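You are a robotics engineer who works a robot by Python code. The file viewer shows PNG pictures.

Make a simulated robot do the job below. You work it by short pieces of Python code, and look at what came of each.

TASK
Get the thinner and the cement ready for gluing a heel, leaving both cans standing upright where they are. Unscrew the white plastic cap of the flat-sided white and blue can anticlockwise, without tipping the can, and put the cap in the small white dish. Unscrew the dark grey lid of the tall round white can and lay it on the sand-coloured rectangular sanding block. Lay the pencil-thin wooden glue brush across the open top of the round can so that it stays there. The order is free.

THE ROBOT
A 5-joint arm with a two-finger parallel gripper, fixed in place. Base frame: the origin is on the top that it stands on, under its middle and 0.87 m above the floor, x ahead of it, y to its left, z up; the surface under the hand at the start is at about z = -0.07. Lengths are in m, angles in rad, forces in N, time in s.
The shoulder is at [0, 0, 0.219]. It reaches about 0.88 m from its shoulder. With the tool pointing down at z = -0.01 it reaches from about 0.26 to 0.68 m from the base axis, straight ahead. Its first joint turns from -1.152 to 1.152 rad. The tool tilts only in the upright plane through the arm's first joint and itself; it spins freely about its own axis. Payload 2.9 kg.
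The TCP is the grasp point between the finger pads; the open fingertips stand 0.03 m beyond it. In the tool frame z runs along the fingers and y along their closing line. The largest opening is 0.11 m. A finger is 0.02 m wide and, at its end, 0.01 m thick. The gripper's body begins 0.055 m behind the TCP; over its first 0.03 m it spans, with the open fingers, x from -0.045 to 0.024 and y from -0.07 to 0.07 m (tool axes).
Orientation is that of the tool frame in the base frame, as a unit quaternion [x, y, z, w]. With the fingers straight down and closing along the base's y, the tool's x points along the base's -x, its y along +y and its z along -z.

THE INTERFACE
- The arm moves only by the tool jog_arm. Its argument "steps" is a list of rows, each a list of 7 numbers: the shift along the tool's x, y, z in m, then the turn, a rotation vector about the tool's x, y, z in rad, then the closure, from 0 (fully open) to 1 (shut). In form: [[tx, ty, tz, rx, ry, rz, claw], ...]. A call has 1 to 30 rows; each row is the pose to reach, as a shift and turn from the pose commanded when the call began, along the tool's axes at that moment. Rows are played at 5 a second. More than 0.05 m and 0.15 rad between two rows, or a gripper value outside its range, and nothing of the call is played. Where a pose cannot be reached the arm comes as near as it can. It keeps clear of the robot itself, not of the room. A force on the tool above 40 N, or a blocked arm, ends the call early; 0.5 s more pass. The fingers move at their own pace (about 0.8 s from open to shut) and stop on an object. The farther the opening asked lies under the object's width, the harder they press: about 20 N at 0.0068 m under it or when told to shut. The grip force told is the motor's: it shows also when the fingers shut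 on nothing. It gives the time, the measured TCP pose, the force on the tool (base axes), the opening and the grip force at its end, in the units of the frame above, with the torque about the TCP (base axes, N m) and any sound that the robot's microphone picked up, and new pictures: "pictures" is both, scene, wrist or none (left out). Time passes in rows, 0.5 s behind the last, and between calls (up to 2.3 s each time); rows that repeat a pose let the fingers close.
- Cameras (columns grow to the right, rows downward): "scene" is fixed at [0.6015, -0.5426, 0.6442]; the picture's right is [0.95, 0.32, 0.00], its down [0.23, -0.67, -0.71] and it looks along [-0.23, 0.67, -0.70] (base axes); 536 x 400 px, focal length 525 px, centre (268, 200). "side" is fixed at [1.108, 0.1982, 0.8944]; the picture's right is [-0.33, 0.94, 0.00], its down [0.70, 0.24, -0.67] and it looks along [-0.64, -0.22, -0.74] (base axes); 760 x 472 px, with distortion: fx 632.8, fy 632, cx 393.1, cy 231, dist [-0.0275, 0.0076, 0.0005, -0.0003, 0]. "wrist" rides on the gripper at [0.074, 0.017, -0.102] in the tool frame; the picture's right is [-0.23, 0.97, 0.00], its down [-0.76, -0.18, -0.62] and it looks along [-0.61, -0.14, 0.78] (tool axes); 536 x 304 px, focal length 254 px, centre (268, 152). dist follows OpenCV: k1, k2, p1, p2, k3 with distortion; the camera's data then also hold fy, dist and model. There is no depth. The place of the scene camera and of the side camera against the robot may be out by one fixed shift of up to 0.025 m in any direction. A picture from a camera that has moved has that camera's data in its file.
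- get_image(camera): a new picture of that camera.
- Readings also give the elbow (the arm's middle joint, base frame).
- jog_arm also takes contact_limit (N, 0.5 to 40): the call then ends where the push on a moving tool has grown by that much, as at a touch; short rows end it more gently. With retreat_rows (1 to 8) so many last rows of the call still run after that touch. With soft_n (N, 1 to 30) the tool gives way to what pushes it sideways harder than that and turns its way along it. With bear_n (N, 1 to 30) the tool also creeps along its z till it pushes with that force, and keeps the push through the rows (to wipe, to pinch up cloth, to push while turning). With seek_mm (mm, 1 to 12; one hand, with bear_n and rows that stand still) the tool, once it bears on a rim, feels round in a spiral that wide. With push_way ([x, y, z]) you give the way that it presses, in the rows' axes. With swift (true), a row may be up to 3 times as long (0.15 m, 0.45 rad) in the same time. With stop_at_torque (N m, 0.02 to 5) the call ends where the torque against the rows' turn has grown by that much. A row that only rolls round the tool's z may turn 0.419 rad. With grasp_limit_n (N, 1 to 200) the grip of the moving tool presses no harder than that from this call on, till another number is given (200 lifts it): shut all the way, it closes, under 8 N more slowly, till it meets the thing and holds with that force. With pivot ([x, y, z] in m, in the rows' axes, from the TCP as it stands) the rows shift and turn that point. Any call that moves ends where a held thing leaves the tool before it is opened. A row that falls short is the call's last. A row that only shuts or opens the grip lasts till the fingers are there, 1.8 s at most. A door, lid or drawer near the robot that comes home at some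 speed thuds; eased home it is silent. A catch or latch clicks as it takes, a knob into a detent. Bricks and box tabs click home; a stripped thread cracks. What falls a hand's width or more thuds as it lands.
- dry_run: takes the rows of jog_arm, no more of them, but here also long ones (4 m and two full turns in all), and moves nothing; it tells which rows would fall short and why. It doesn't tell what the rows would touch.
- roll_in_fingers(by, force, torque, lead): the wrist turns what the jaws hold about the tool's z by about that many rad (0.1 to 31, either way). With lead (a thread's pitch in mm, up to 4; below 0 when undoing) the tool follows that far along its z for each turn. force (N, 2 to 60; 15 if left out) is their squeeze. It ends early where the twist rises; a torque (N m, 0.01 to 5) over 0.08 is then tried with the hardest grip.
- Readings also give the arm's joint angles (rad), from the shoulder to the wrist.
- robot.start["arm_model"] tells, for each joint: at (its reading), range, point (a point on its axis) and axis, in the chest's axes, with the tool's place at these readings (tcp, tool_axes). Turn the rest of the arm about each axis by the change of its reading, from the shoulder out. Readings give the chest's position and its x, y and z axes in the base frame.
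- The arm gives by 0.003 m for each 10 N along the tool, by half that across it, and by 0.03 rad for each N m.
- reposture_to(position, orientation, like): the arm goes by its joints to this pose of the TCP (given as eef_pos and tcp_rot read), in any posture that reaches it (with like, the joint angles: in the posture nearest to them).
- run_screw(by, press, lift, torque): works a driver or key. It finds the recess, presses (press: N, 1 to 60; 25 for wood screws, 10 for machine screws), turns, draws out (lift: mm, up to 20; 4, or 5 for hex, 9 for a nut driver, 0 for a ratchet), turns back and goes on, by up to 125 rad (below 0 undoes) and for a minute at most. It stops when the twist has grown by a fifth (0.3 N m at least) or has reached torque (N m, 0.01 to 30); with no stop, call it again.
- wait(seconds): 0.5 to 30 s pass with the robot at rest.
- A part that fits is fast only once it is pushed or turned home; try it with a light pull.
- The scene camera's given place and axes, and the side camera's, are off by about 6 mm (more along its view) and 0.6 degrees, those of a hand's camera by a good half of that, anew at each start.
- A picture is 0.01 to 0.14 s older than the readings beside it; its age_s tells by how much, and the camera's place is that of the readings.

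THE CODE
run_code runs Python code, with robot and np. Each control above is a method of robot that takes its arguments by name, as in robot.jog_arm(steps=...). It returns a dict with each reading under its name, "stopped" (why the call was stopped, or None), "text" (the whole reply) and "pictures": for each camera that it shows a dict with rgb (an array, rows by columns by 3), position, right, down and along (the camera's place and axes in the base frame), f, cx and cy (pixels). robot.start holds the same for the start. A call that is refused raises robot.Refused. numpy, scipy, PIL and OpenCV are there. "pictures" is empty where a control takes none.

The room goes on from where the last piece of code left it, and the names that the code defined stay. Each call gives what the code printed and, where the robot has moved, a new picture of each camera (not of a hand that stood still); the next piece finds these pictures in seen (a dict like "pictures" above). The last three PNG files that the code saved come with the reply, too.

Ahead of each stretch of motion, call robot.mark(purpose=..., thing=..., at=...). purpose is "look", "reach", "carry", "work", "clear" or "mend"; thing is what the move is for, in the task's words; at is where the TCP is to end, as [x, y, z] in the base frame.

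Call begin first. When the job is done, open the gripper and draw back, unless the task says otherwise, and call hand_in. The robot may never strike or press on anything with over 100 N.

Request:
begin()

```text
The code runs in /workdir/runs/start0.
t: 0.0
eef_pos: [0.3206, -0.2359, 0.2481]
tcp_rot: [0.0, 1.0, -0.001, 0.001]
wrist_force: [0.6, -0.1, 0.3]
moment: [-0.01, -0.01, 0.01]
width: 0.1103
grasp_force: 0.2
joint angles: [0.634, 0.127, 0.0, 1.834, 0.0, 1.18, -0.634]
elbow: [0.0591, -0.0442, 0.5544]
chest position: [-0.0011, 0.0002, 0.2186]
chest axes: [[1.0, 0.0, 0.0], [0.0, 1.0, 0.0], [0.0, 0.0, 1.0]]
at 0 s; pictures: scene, wrist, side
```

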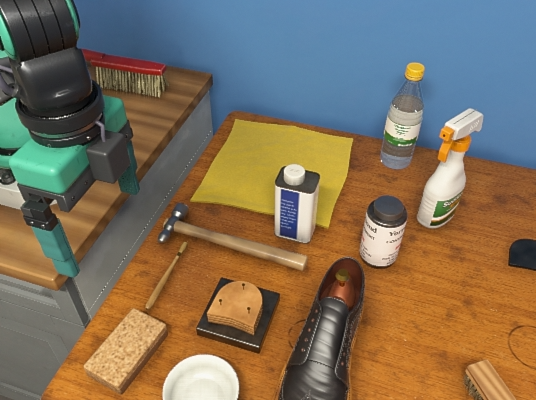

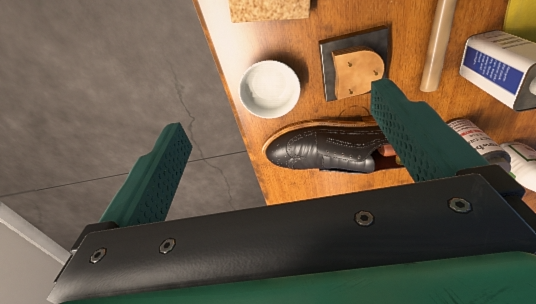

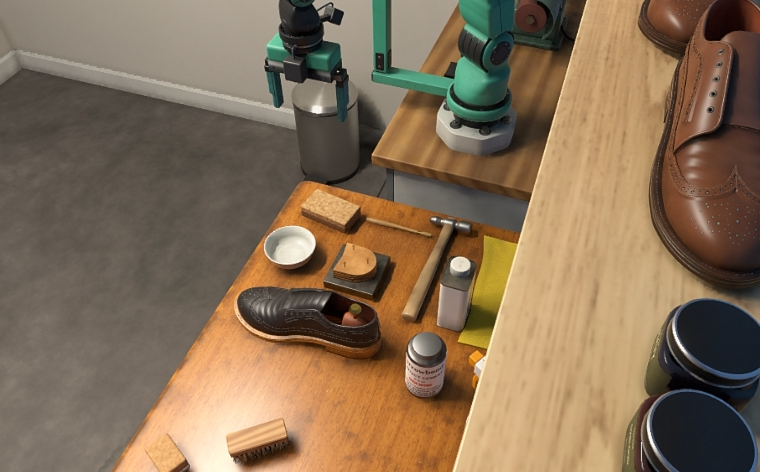

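```python
import cv2, json
from PIL import Image
S=robot.start
for k,v in S.items():
    if k!='pictures': print(k, v)
for n,p in S['pictures'].items():
    print(n, {k:(v if k!='rgb' else v.shape) for k,v in p.items()})
def up(img,box,s,name):
    x0,y0,x1,y1=box
    im=cv2.resize(np.ascontiguousarray(img[y0:y1,x0:x1]),None,fx=s,fy=s,interpolation=cv2.INTER_CUBIC)
    Image.fromarray(im).save(name)
P0=S['pictures']
up(P0['scene']['rgb'],(0,0,536,400),3,'a.png')
up(P0['side']['rgb'],(200,150,560,472),4,'b.png')
up(P0['wrist']['rgb'],(0,0,536,304),3,'c.png')
```

```text
stopped None
text t: 0.0
eef_pos: [0.3206, -0.2359, 0.2481]
tcp_rot: [0.0, 1.0, -0.001, 0.001]
wrist_force: [0.6, -0.1, 0.3]
moment: [-0.01, -0.01, 0.01]
width: 0.1103
grasp_force: 0.2
joint angles: [0.634, 0.127, 0.0, 1.834, 0.0, 1.18, -0.634]
elbow: [0.0591, -0.0442, 0.5544]
chest position: [-0.0011, 0.0002, 0.2186]
chest axes: [[1.0, 0.0, 0.0], [0.0, 1.0, 0.0], [0.0, 0.0, 1.0]]
t 0.0
eef_pos [0.3206, -0.2359, 0.2481]
tcp_rot [0.0, 1.0, -0.001, 0.001]
wrist_force [0.6, -0.1, 0.3]
moment [-0.01, -0.01, 0.01]
width 0.1103
grasp_force 0.2
joint angles [0.634, 0.127, 0.0, 1.834, 0.0, 1.18, -0.634]
elbow [0.0591, -0.0442, 0.5544]
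chest position [-0.0011, 0.0002, 0.2186]
chest axes [[1.0, 0.0, 0.0], [0.0, 1.0, 0.0], [0.0, 0.0, 1.0]]
arm_model {'at': [0.63286, 0.12776, 0.0, 1.83382, 0.0, 1.18002, -0.63286], 'range': [[-1.11701, 1.11701], [-1.46608, 2.05949], [0.0, 0.0], [0.03491, 2.56563], [0.0, 0.0], [-1.8675, 2.16421], [-3.00197, 3.00197]], 'point': [[0.0, 0.0, -0.119], [0.0, 0.0, 0.0], [0.0105, -0.0077, 0.1012], [0.0582, -0.0427, 0.3335], [0.1483, -0.1087, 0.319], [0.3206, -0.2352, 0.2309], [0.3206, -0.2352, 0.1649]], 'axis': [[0.0, 0.0, -1.0], [0.5914, 0.8063, 0.0], [0.0, 0.0, 0.0], [0.5914, 0.8063, 0.0], [0.0, 0.0, 0.0], [0.5914, 0.8063, 0.0], [0.0, 0.0, -1.0]], 'slides': [False, False, False, False, False, False, False], 'tcp': [0.3206, -0.2352, 0.0299], 'tool_axes': [[-1.0, 0.0, 0.0], [0.0, 1.0, 0.0], [0.0, 0.0, -1.0]]}
scene {'position': array([ 0.6015, -0.5426,  0.6442]), 'right': array([0.9468, 0.3219, 0.    ]), 'down': array([ 0.2262, -0.6652, -0.7115]), 'along': array([-0.229 ,  0.6737, -0.7026]), 'f': 525.3, 'cx': 268.0, 'cy': 200.0, 'age_s': 0.029, 'rgb': (400, 536, 3)}
wrist {'position': array([ 0.2452, -0.2184,  0.3509]), 'right': array([ 2.279e-01,  9.736e-01, -5.000e-04]), 'down': array([ 0.7613, -0.1779,  0.6235]), 'along': array([ 0.607 , -0.1424, -0.7818]), 'f': 254.3, 'cx': 268.0, 'cy': 152.0, 'age_s': 0.05, 'rgb': (304, 536, 3)}
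side {'position': array([1.108 , 0.1982, 0.8944]), 'right': array([-0.3309,  0.9437,  0.    ]), 'down': array([ 0.6965,  0.2442, -0.6747]), 'along': array([-0.6367, -0.2232, -0.7381]), 'f': 632.8, 'cx': 393.1, 'cy': 231.0, 'fy': 632.0, 'dist': array([-0.0275,  0.0076,  0.0005, -0.0003,  0.    ]), 'model': 'radial', 'age_s': 0.04, 'rgb': (472, 760, 3)}
at 0 s; pictures: a.png, b.png, c.png
```

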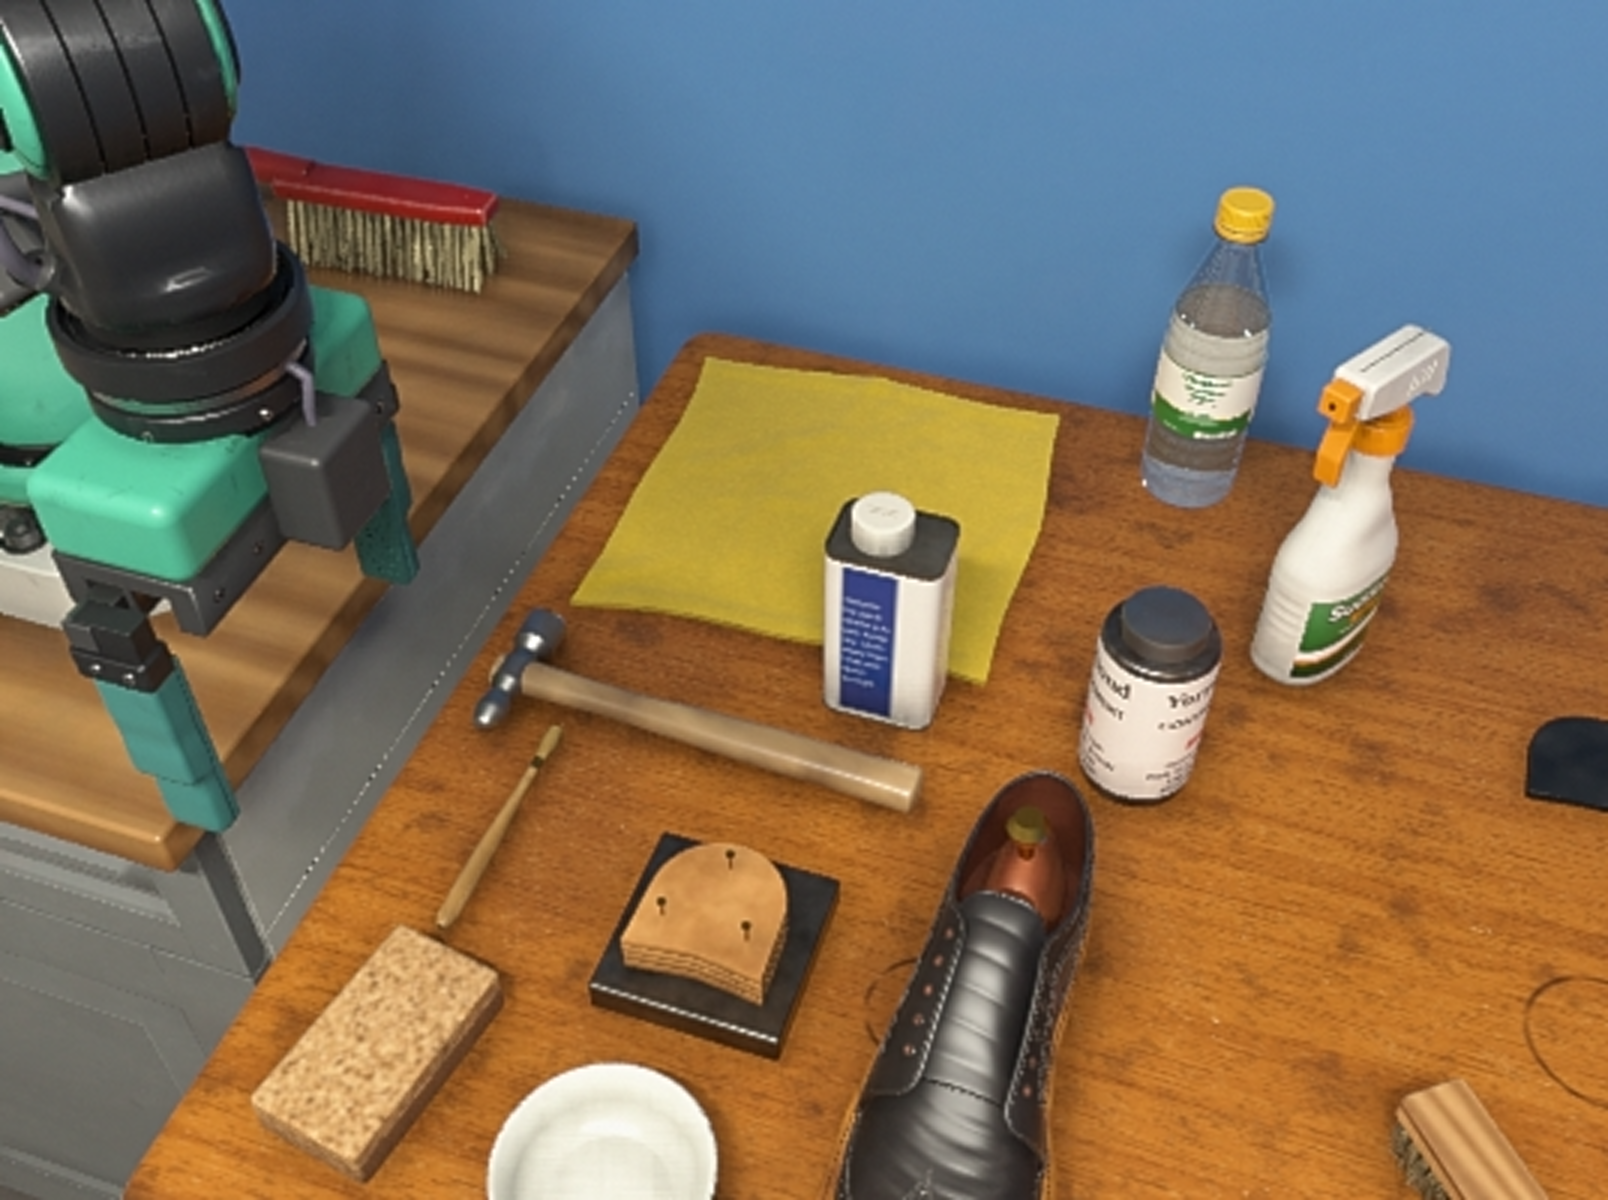

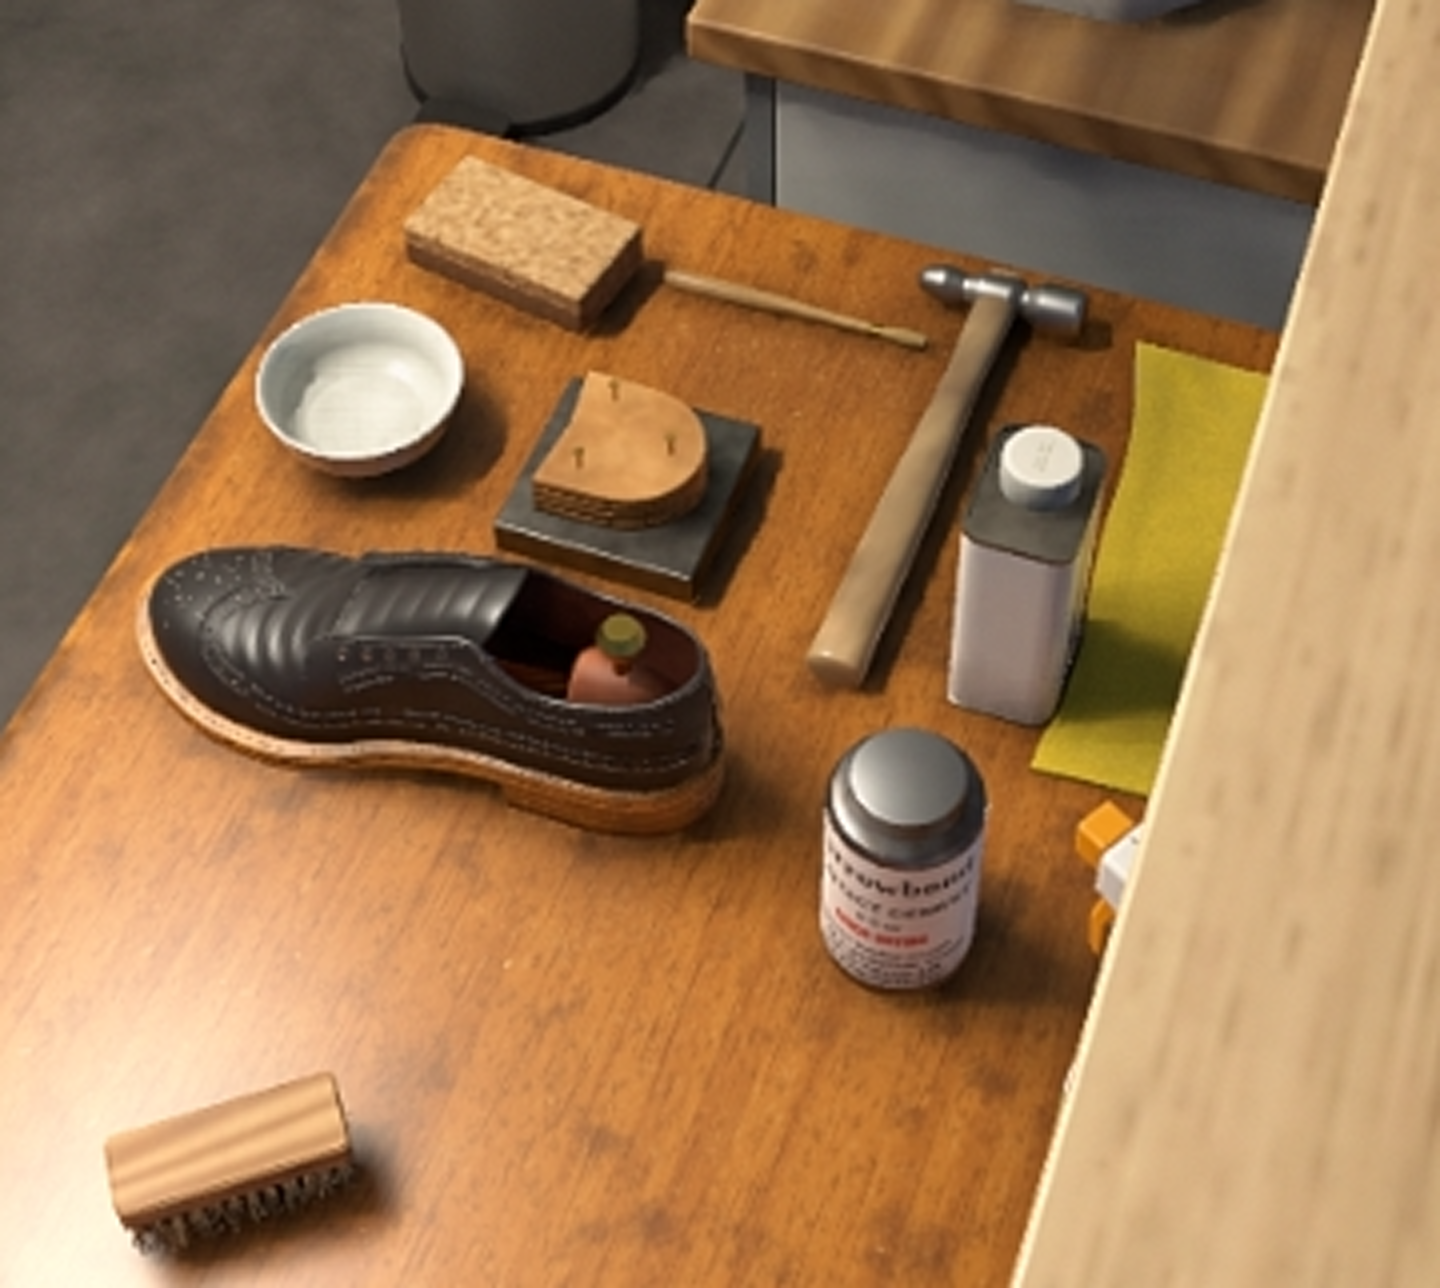

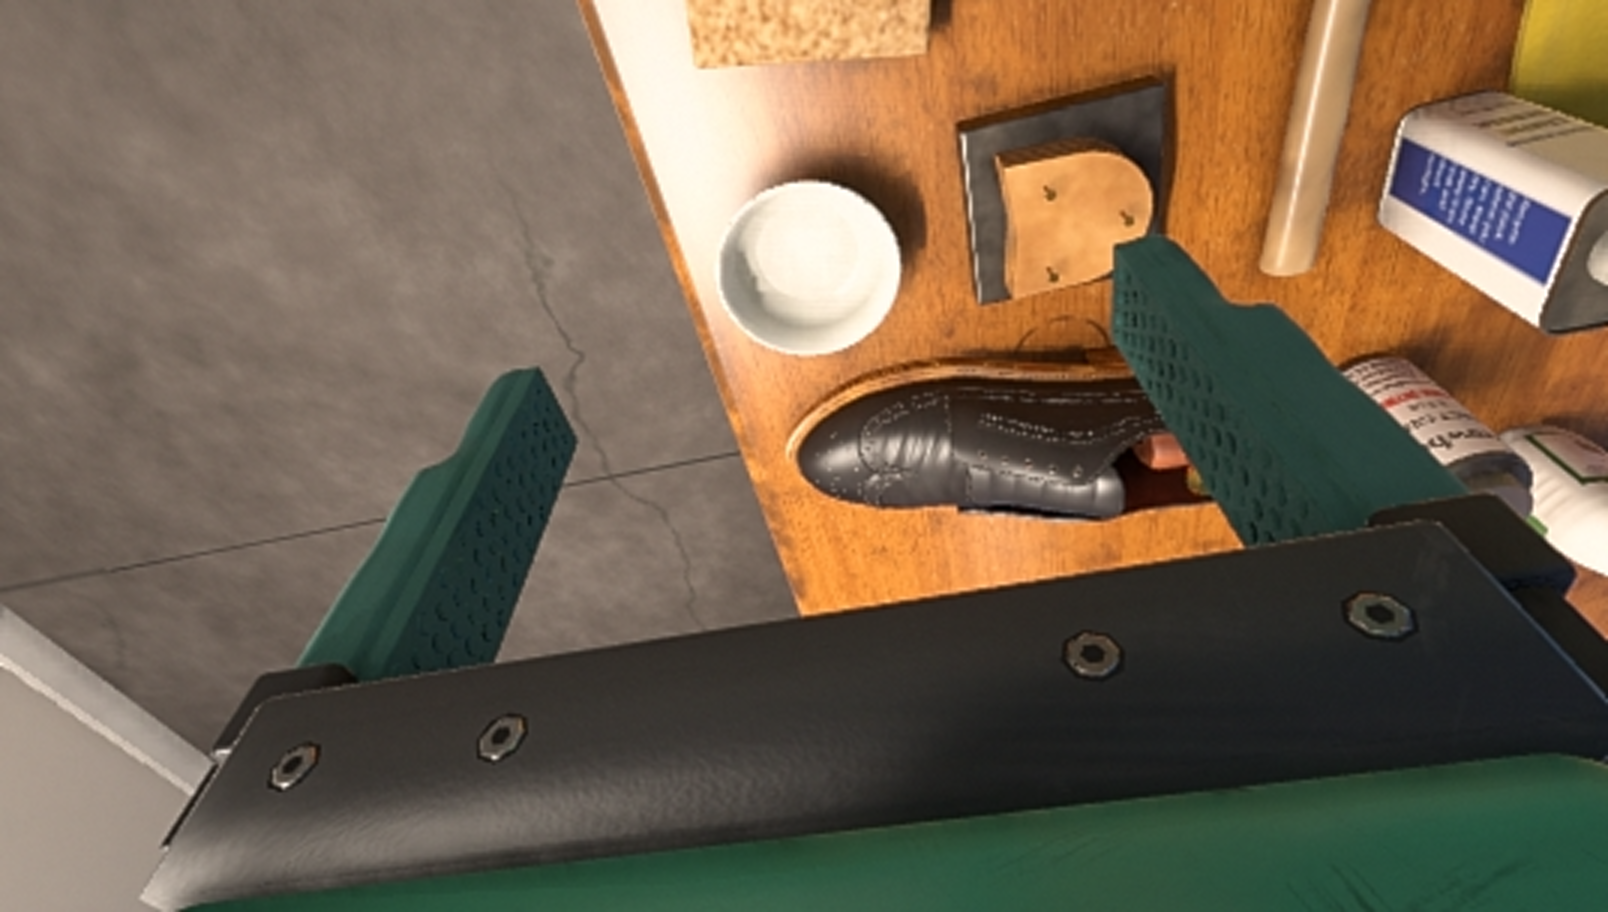

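```python
from scipy.spatial.transform import Rotation as Rot
def grab(cam,n=6):
    acc=None
    for i in range(n):
        r=robot.get_image(camera=cam)
        p=r['pictures'][cam]
        acc=p['rgb'].astype(float) if acc is None else acc+p['rgb']
    p=dict(p); p['rgb']=(acc/n).round().astype(np.uint8)
    return p
A={c:grab(c) for c in ['scene','side','wrist']}
def upg(img,box,s,name=None,step=10,pts=None):
    x0,y0,x1,y1=box
    im=cv2.resize(np.ascontiguousarray(img[y0:y1,x0:x1]),None,fx=s,fy=s,interpolation=cv2.INTER_CUBIC)
    # continuous coords: pixel i spans [i,i+1]
    for x in range((x0+step-1)//step*step,x1,step):
        X=int((x-x0)*s); cv2.line(im,(X,0),(X,10),(0,255,255),1); cv2.putText(im,str(x),(X+2,22),0,0.4,(0,255,255),1)
    for y in range((y0+step-1)//step*step,y1,step):
        Y=int((y-y0)*s); cv2.line(im,(0,Y),(10,Y),(0,255,255),1); cv2.putText(im,str(y),(12,Y+4),0,0.4,(0,255,255),1)
    if pts is not None:
        for q in pts:
            if np.all(np.isfinite(q)) and abs(q[0])<5000 and abs(q[1])<5000:
                cv2.circle(im,(int(round((q[0]-x0)*s)),int(round((q[1]-y0)*s))),1,(255,0,255),-1)
    if name: Image.fromarray(im).save(name)
    return im
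upg(A['scene']['rgb'],(70,190,320,400),6,'a.png')
upg(A['side']['rgb'],(250,170,490,340),6,'b.png')
upg(A['wrist']['rgb'],(220,0,536,180),5,'c.png')
```

```text
at 0 s; pictures: a.png, b.png, c.png
```

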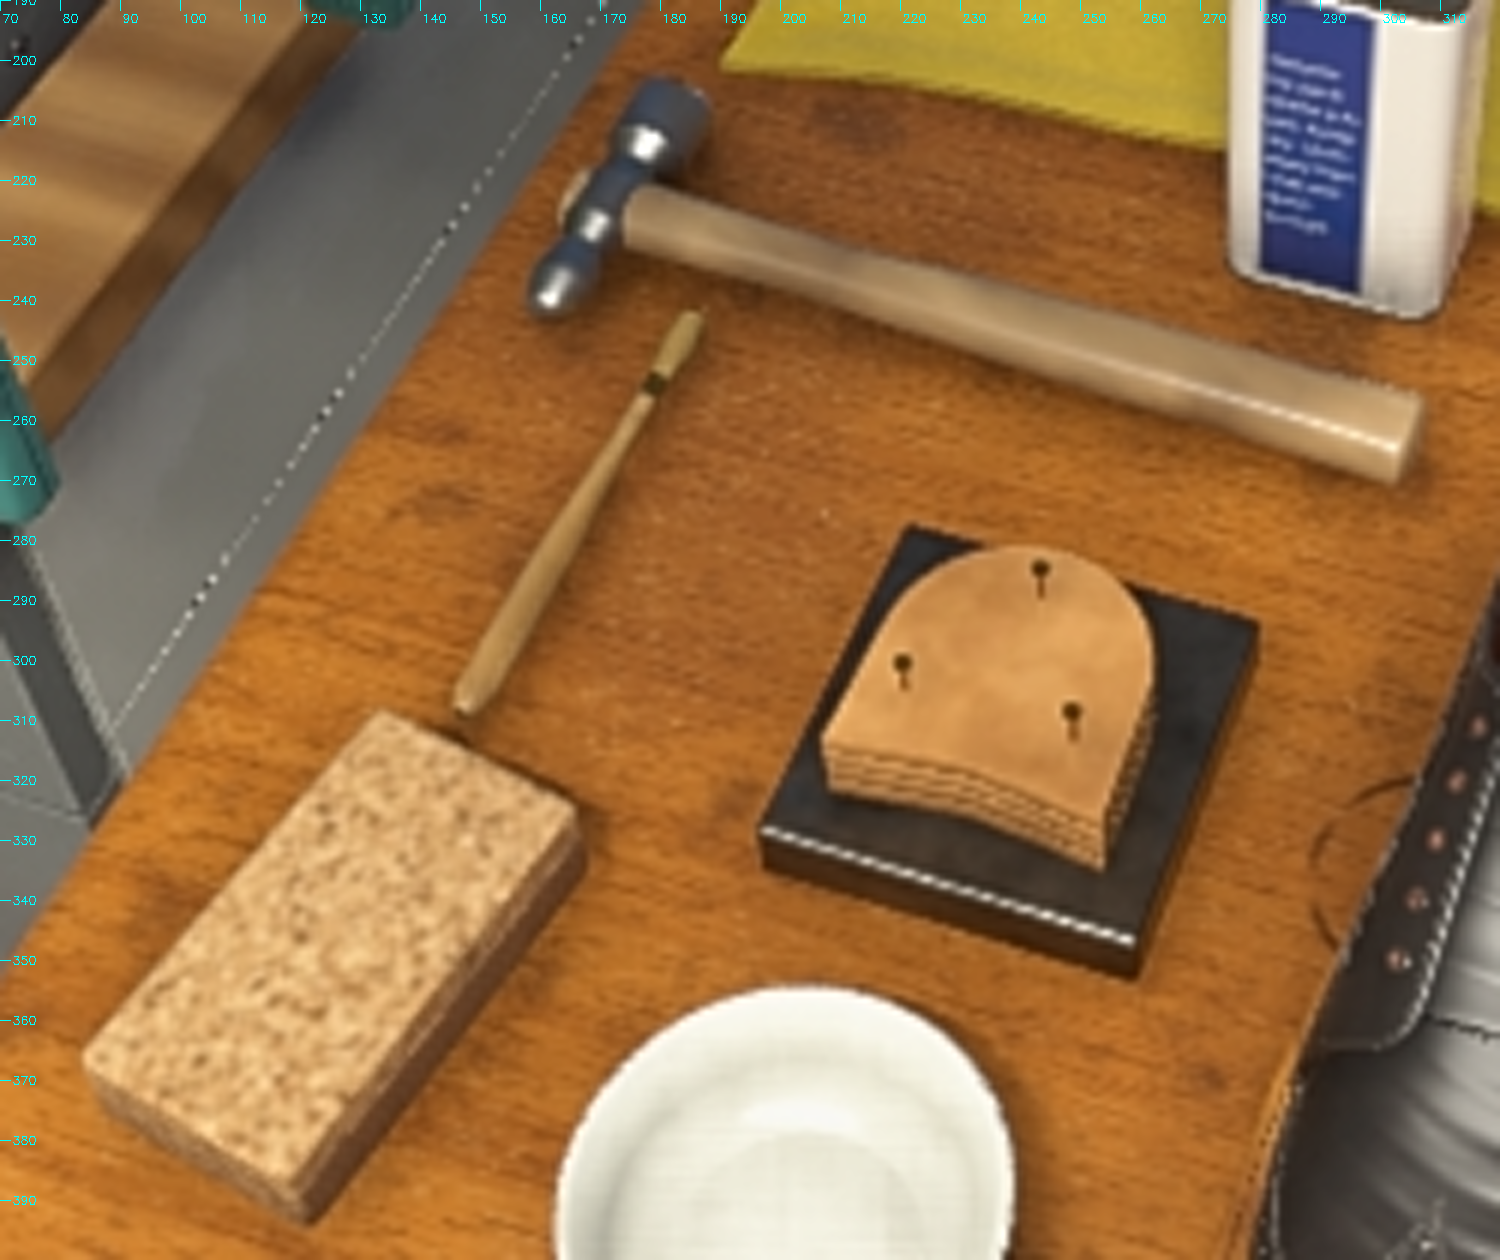

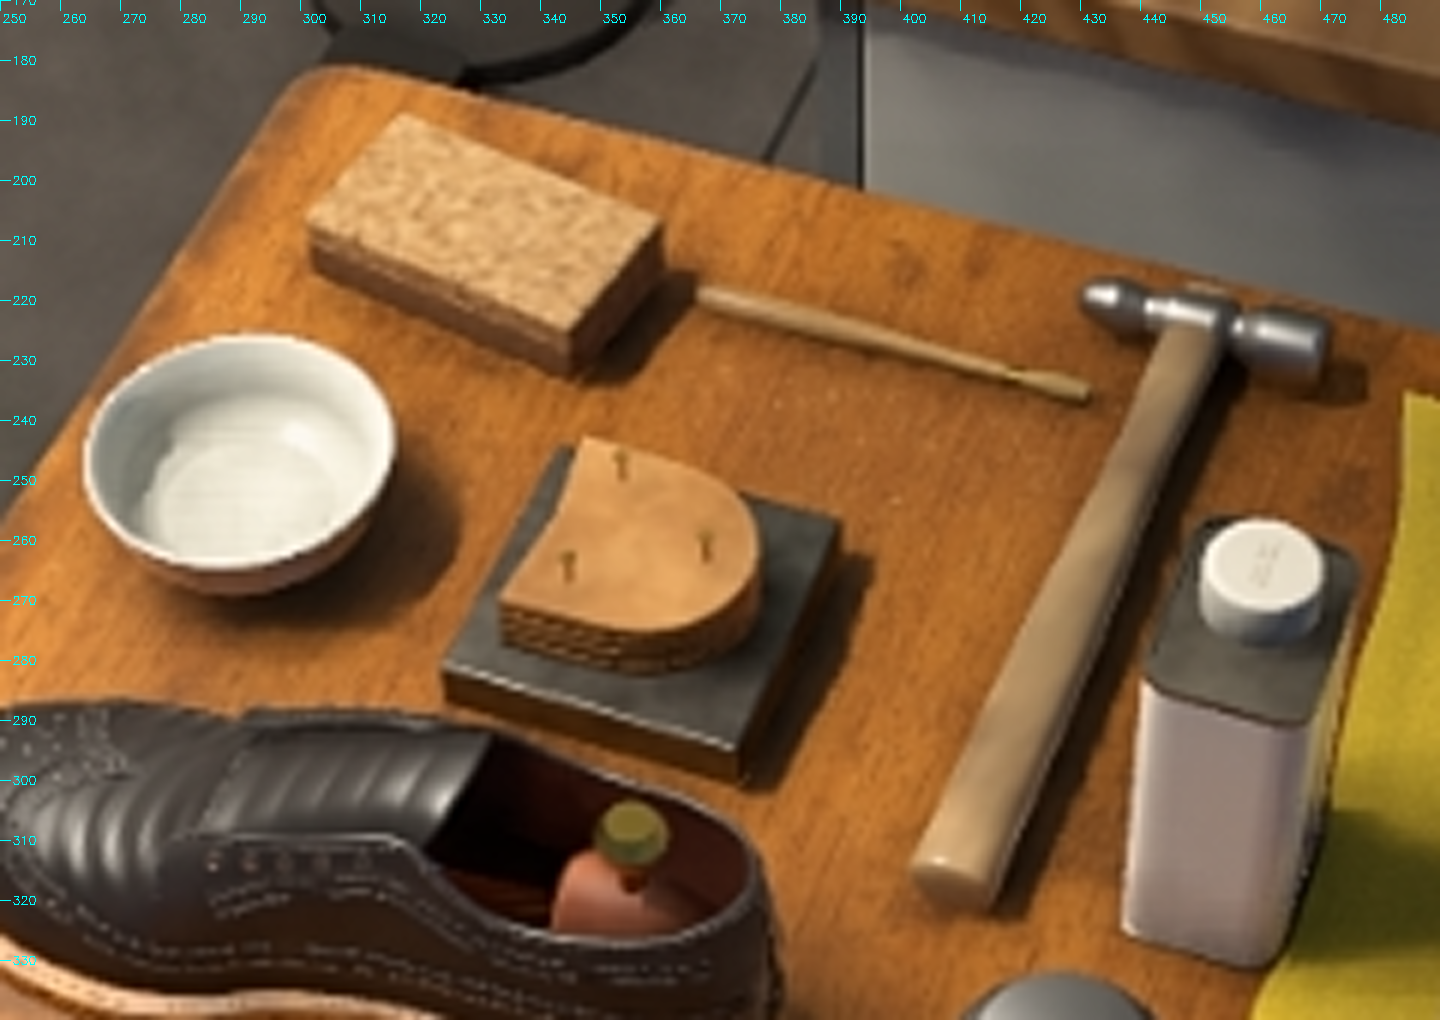

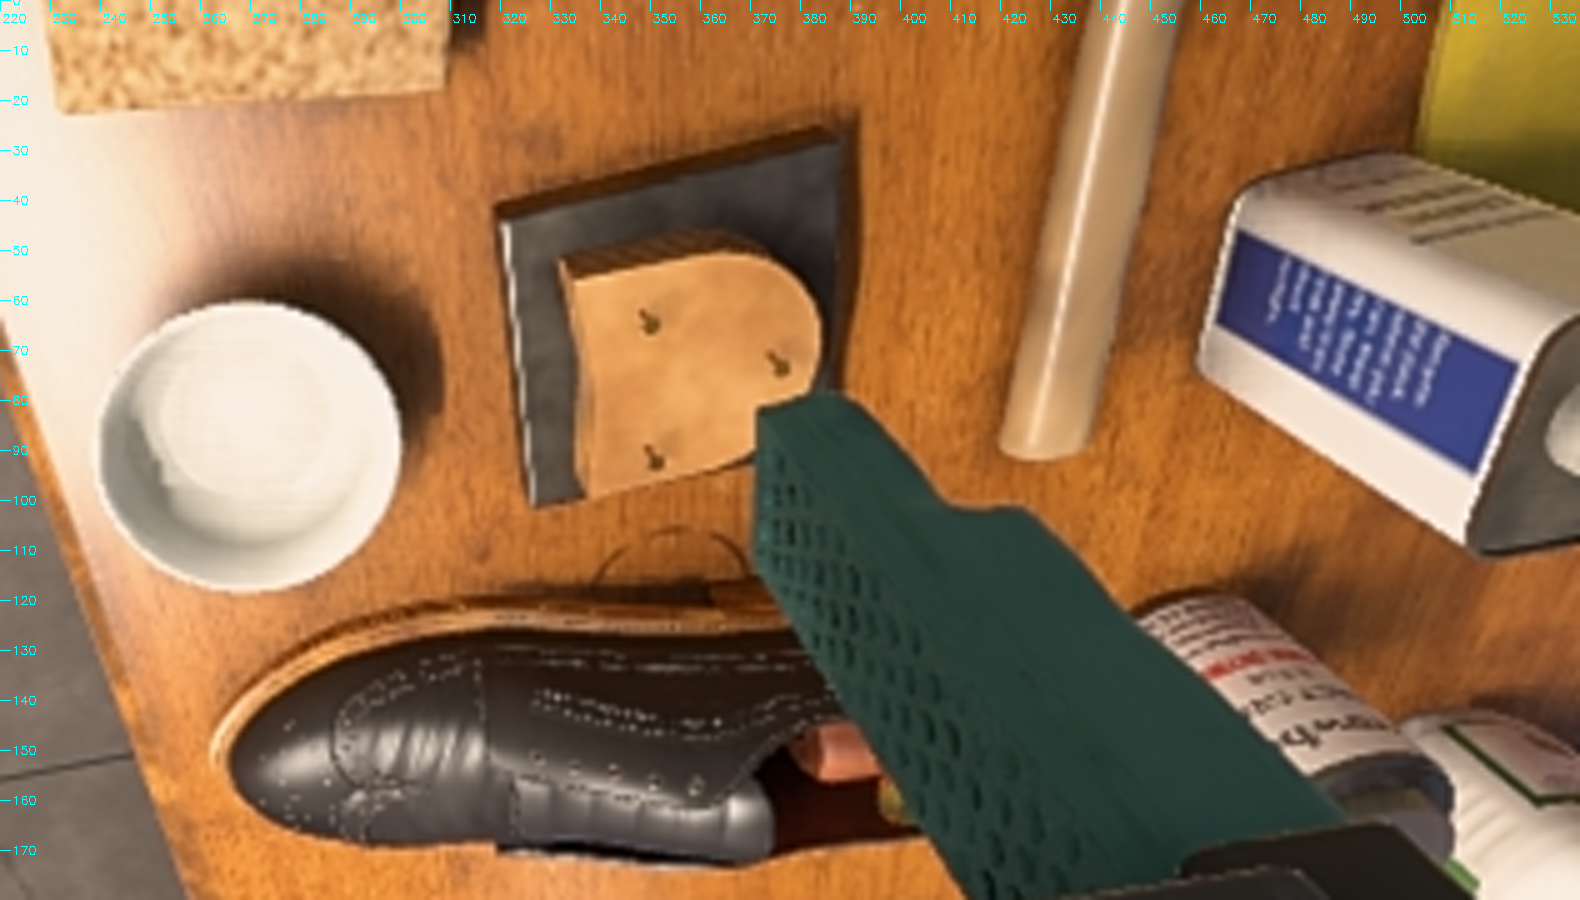

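```python
upg(A['scene']['rgb'],(260,150,420,280),9,'a.png')
upg(A['side']['rgb'],(390,245,500,405),8,'b.png')
i1=upg(A['side']['rgb'],(250,0,370,140),7)
i2=upg(A['scene']['rgb'],(0,140,150,280),7)
Image.fromarray(np.hstack([i1,i2])).save('c.png')
```

```text
at 0 s; pictures: a.png, b.png, c.png
```

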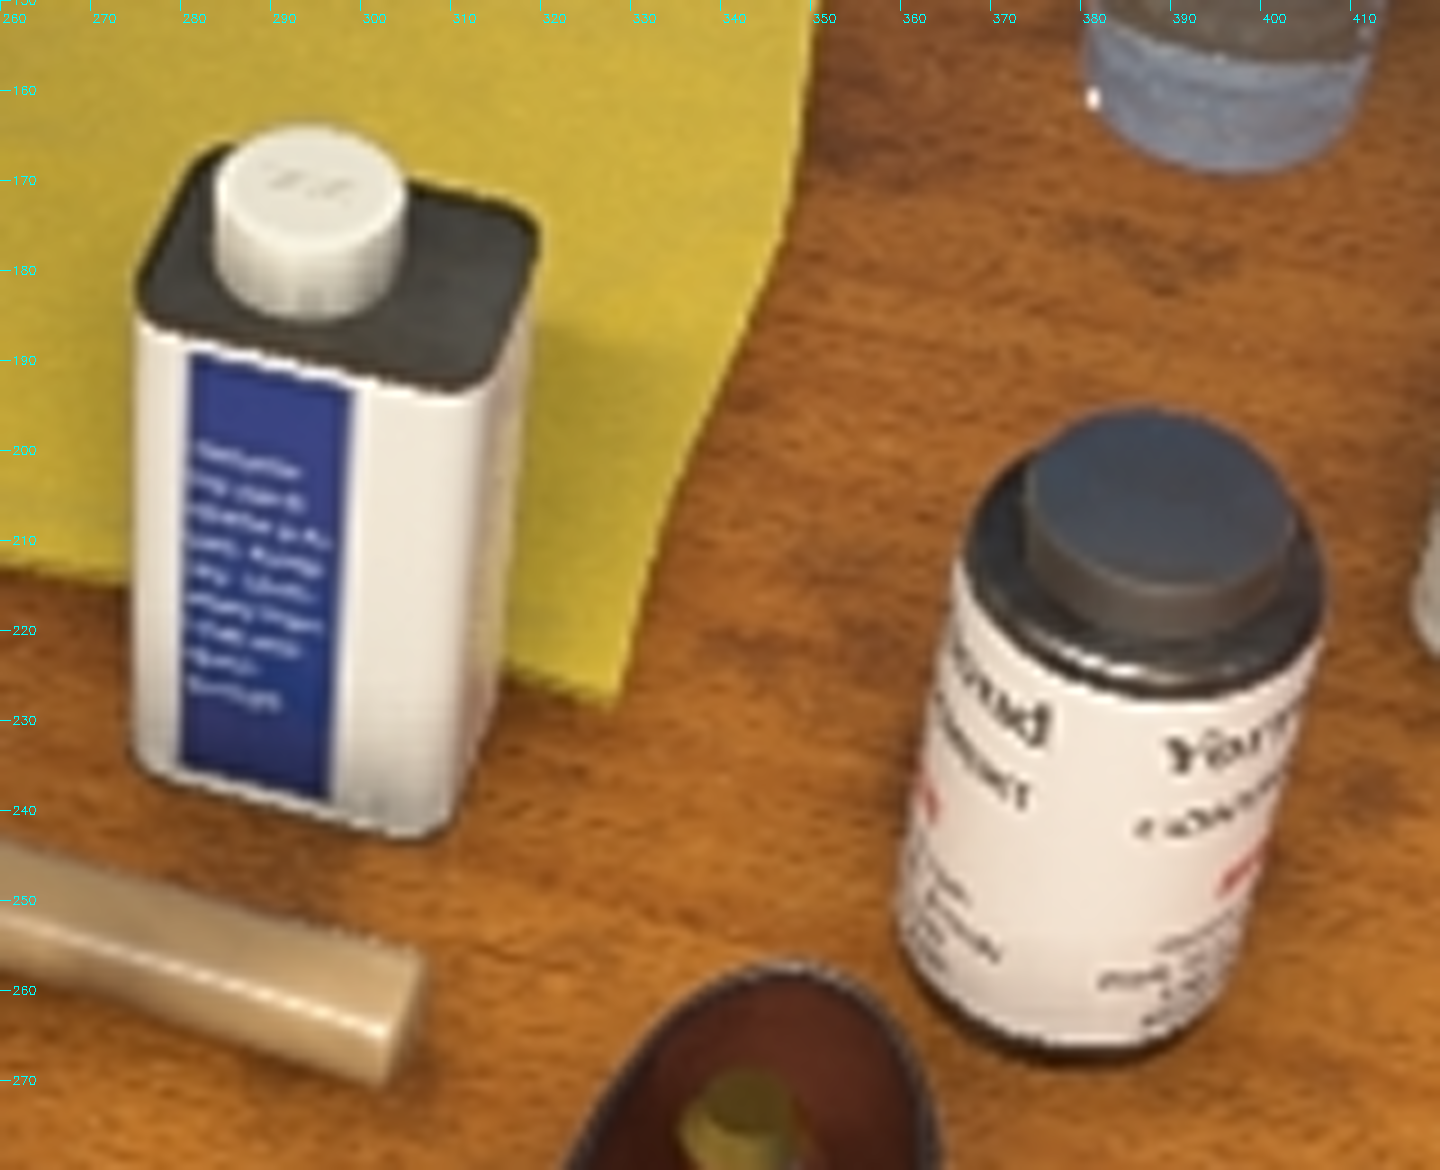

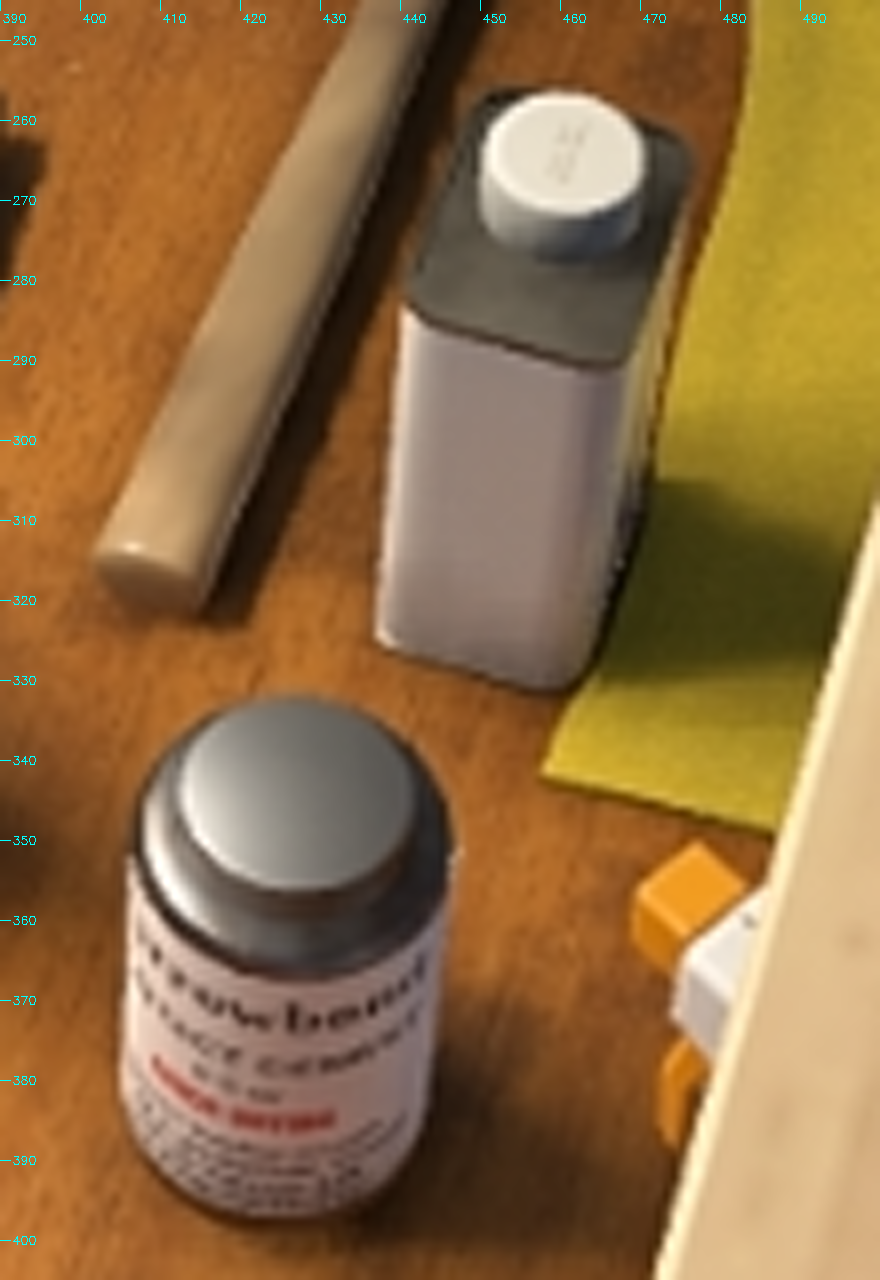

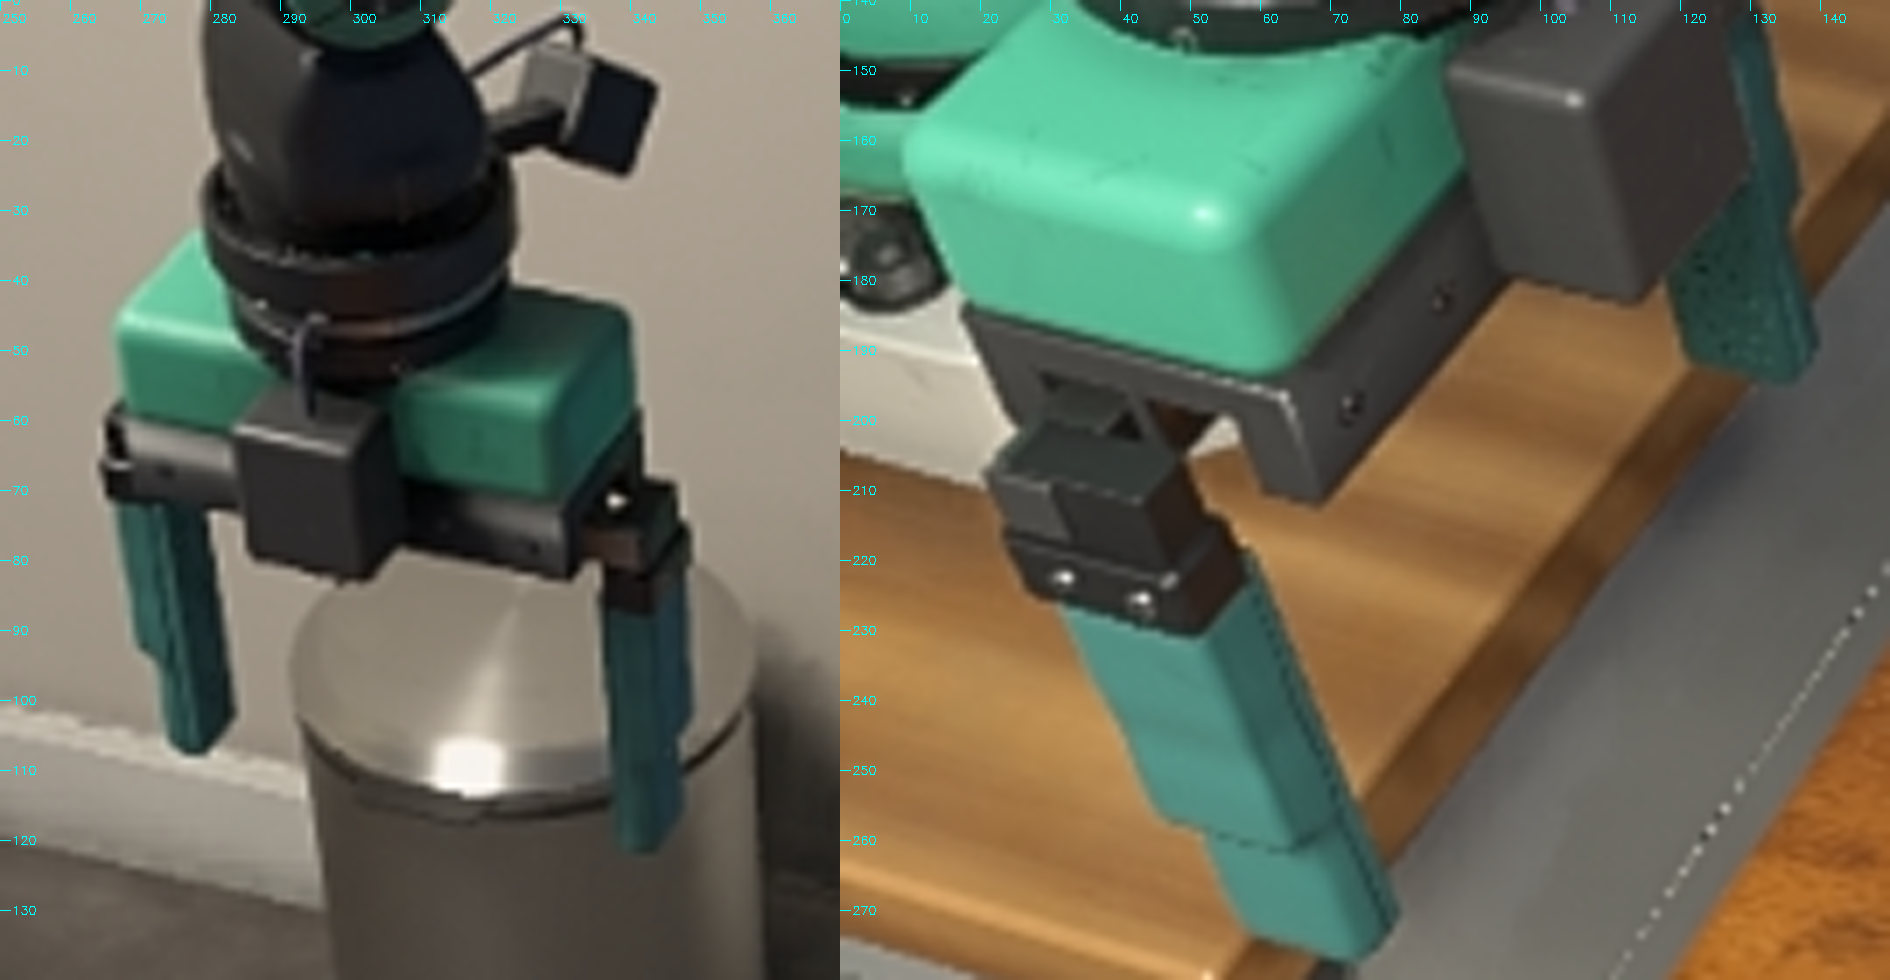

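```python
from scipy.optimize import least_squares
def camR(p): 
    M=np.array([p['right'],p['down'],p['along']]).T
    u,s,vt=np.linalg.svd(M); return u@vt
def mkcam(p,d=np.zeros(6)):
    R=camR(p)
    return dict(R=R@Rot.from_rotvec(d[3:]).as_matrix(), t=np.array(p['position'])+R@d[:3], f=p['f'],fy=p.get('fy',p['f']),cx=p['cx'],cy=p['cy'],dist=p.get('dist',None))
def proj(c,X):
    X=np.atleast_2d(X); q=(X-c['t'])@c['R']; x=q[:,0]/q[:,2]; y=q[:,1]/q[:,2]
    if c['dist'] is not None:
        k1,k2,p1,p2,k3=c['dist']; r2=x*x+y*y; k=1+k1*r2+k2*r2**2+k3*r2**3
        x,y=x*k+2*p1*x*y+p2*(r2+2*x*x), y*k+p1*(r2+2*y*y)+2*p2*x*y
    return np.stack([c['cx']+c['f']*x,c['cy']+c['fy']*y],1)
def ray(c,uv):
    x=(uv[0]-c['cx'])/c['f']; y=(uv[1]-c['cy'])/c['fy']
    if c['dist'] is not None:
        x,y=cv2.undistortPoints(np.array([[[x,y]]]),np.eye(3),np.array(c['dist']))[0,0]
    d=c['R']@np.array([x,y,1]); return d/np.linalg.norm(d)
def onz(c,uv,z):
    d=ray(c,uv); return c['t']+d*(z-c['t'][2])/d[2]
def tri(obs):
    M=np.zeros((3,3));b=np.zeros(3)
    for c,uv in obs:
        d=ray(c,uv); Pm=np.eye(3)-np.outer(d,d); M+=Pm; b+=Pm@c['t']
    return np.linalg.solve(M,b)
sc=lambda X,Y:('scene0',(70+X/6,190+Y/6)); sd=lambda X,Y:('side0',(250+X/6,170+Y/6)); wr=lambda X,Y:('wrist0',(220+X/5,Y/5))
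sc9=lambda X,Y:('scene0',(260+X/9,150+Y/9)); sd8=lambda X,Y:('side0',(390+X/8,245+Y/8))
VIEWS={'scene0':('scene',A['scene']),'side0':('side',A['side']),'wrist0':('wrist',A['wrist'])}
OBS={
'nA':[sc(1040,568),sd(705,535),wr(782,368)],
'nB':[sc(902,663),sd(621,456),wr(651,324)],
'nC':[sc(1072,711),sd(568,555),wr(656,462)],
'p1':[sc(908,524),wr(838,140)],
'p2':[sc(1260,624),sd(838,520)],
'p3':[sc(1136,942),sd(443,663),wr(532,508)],
'p4':[sc(759,829),sd(558,446),wr(499,220)],
'h1':[sc(822,738),sd(583,436),wr(574,281)],
'h2':[sc(1105,815),sd(499,600),wr(587,498)],
'b1':[sc(381,708),sd(664,218)],
'b2':[sc(580,810),sd(570,335),wr(447,88)],
'b3':[sc(292,1185),sd(305,218),wr(57,113)],
'b4':[sc(80,1060),sd(403,112)],
'ferr':[sc(656,383),sd(1015,375)],
'btip':[sc(695,313),sd(1090,394)],
'bend':[sc(462,712),sd(698,293)],
'cl1':[sc(720,68),sd(1405,393)],
'cl2':[sc9(618,705),sd8(540,775)],
'cap':[sc9(310,187),sd8(563,153)],
'lid':[sc9(1160,497),sd8(297,793)],
'lTL':[sc9(190,352),wr(1522,362)],
'lTR':[sc9(356,392),wr(1476,476)],
'lBL':[sc9(180,765),wr(1240,229)],
'lBR':[sc9(333,802),wr(1215,324)],
}
C0={k:mkcam(v[1]) for k,v in VIEWS.items()}
for k,o in OBS.items():
    X=tri([(C0[n],uv) for n,uv in o]); print(k,X.round(4),[ (proj(C0[n],X)[0]-uv).round(1).tolist() for n,uv in o])
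# fingertip overlay
def toolpts(r,w=None):
    R=Rot.from_quat(r['tcp_rot']).as_matrix(); p=np.array(r['eef_pos']); w=r['width']/2 if w is None else w
    L=[[sx*0.01,sy*(w+t),0.03] for sy in(-1,1) for t in (0,0.01) for sx in (-1,1)]
    return p+np.array(L)@R.T
T=toolpts(S)
i1=upg(A['side']['rgb'],(250,0,370,140),7,pts=proj(C0['side0'],T))
i2=upg(A['scene']['rgb'],(0,150,150,290),7,pts=proj(C0['scene0'],T))
Image.fromarray(np.hstack([i1,i2])).save('c.png')
upg(A['wrist']['rgb'],(140,60,420,170),6,'b.png',pts=proj(C0['wrist0'],T))
for n in C0: print(n,proj(C0[n],T).round(1).tolist())
```

```text
nA [ 0.414  -0.0988 -0.0074] [[1.9, -1.9], [-1.7, 0.1], [-0.5, -2.4]]
nB [ 0.3921 -0.1356 -0.0078] [[2.3, -2.3], [-1.7, 0.1], [-1.0, -2.8]]
nC [ 0.4357 -0.1356 -0.0075] [[1.6, -2.5], [-1.7, 0.3], [-0.9, -2.1]]
p1 [ 0.3661 -0.0777 -0.0369] [[1.2, -1.5], [-2.1, -0.6]]
p2 [ 0.4377 -0.0717 -0.0065] [[-14.3, -21.1], [-14.7, 15.5]]
p3 [ 0.4631 -0.1692 -0.0438] [[1.2, -3.2], [-1.9, 0.7], [-1.1, -1.7]]
p4 [ 0.3656 -0.1702 -0.0447] [[2.6, -2.3], [-1.6, 0.1], [-1.3, -2.8]]
h1 [ 0.3788 -0.1546 -0.0194] [[3.0, -2.6], [-1.7, -0.0], [-1.6, -3.1]]
h2 [ 0.4503 -0.1537 -0.0199] [[1.4, -2.2], [-1.9, 0.2], [-0.4, -1.9]]
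b1 [ 0.2555 -0.173  -0.045 ] [[-0.4, -0.5], [-0.3, 0.4]]
b2 [ 0.3246 -0.1824 -0.0373] [[3.4, -2.8], [-1.6, 0.2], [-2.3, -3.6]]
b3 [ 0.3057 -0.2897 -0.0378] [[3.8, -4.3], [-2.0, 1.0], [-3.6, -3.7]]
b4 [ 0.235  -0.2815 -0.0473] [[-0.6, -0.8], [-0.4, 0.5]]
ferr [ 0.268  -0.0398 -0.0634] [[0.0, 0.0], [0.0, -0.0]]
btip [ 0.2681 -0.0128 -0.0625] [[0.2, 0.2], [0.1, -0.2]]
bend [ 0.2666 -0.1565 -0.0655] [[-0.2, -0.3], [-0.2, 0.2]]
cl1 [ 0.229   0.0874 -0.0668] [[-0.0, -0.0], [-0.0, 0.0]]
cl2 [ 0.4972  0.1034 -0.0633] [[-0.7, -0.8], [-0.7, 0.8]]
cap [0.4349 0.0816 0.0749] [[-0.0, -0.0], [-0.0, 0.0]]
lid [0.5929 0.0722 0.0567] [[-0.6, -0.7], [-0.6, 0.7]]
lTL [0.4232 0.0478 0.0603] [[-0.0, 0.0], [0.0, 0.0]]
lTR [0.4539 0.049  0.0588] [[0.0, -0.0], [-0.0, -0.0]]
lBL [ 0.4239  0.0472 -0.0485] [[0.3, -0.7], [-1.1, -0.2]]
lBR [ 0.4546  0.0486 -0.0504] [[0.2, -0.4], [-0.6, -0.1]]
scene0 [[94.3, 273.8], [77.2, 268.7], [88.9, 281.4], [71.6, 276.2], [146.5, 201.1], [131.1, 197.3], [150.6, 195.4], [135.4, 191.6]]
side0 [[276.0, 114.0], [281.1, 107.5], [270.8, 112.8], [276.0, 106.3], [334.2, 127.1], [338.7, 120.2], [339.6, 128.3], [344.1, 121.4]]
wrist0 [[189.5, 144.8], [175.7, 119.0], [175.3, 147.5], [160.6, 122.2], [362.9, 110.6], [362.8, 78.9], [380.4, 107.2], [381.9, 74.9]]
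at 0 s; pictures: c.png, b.png
```

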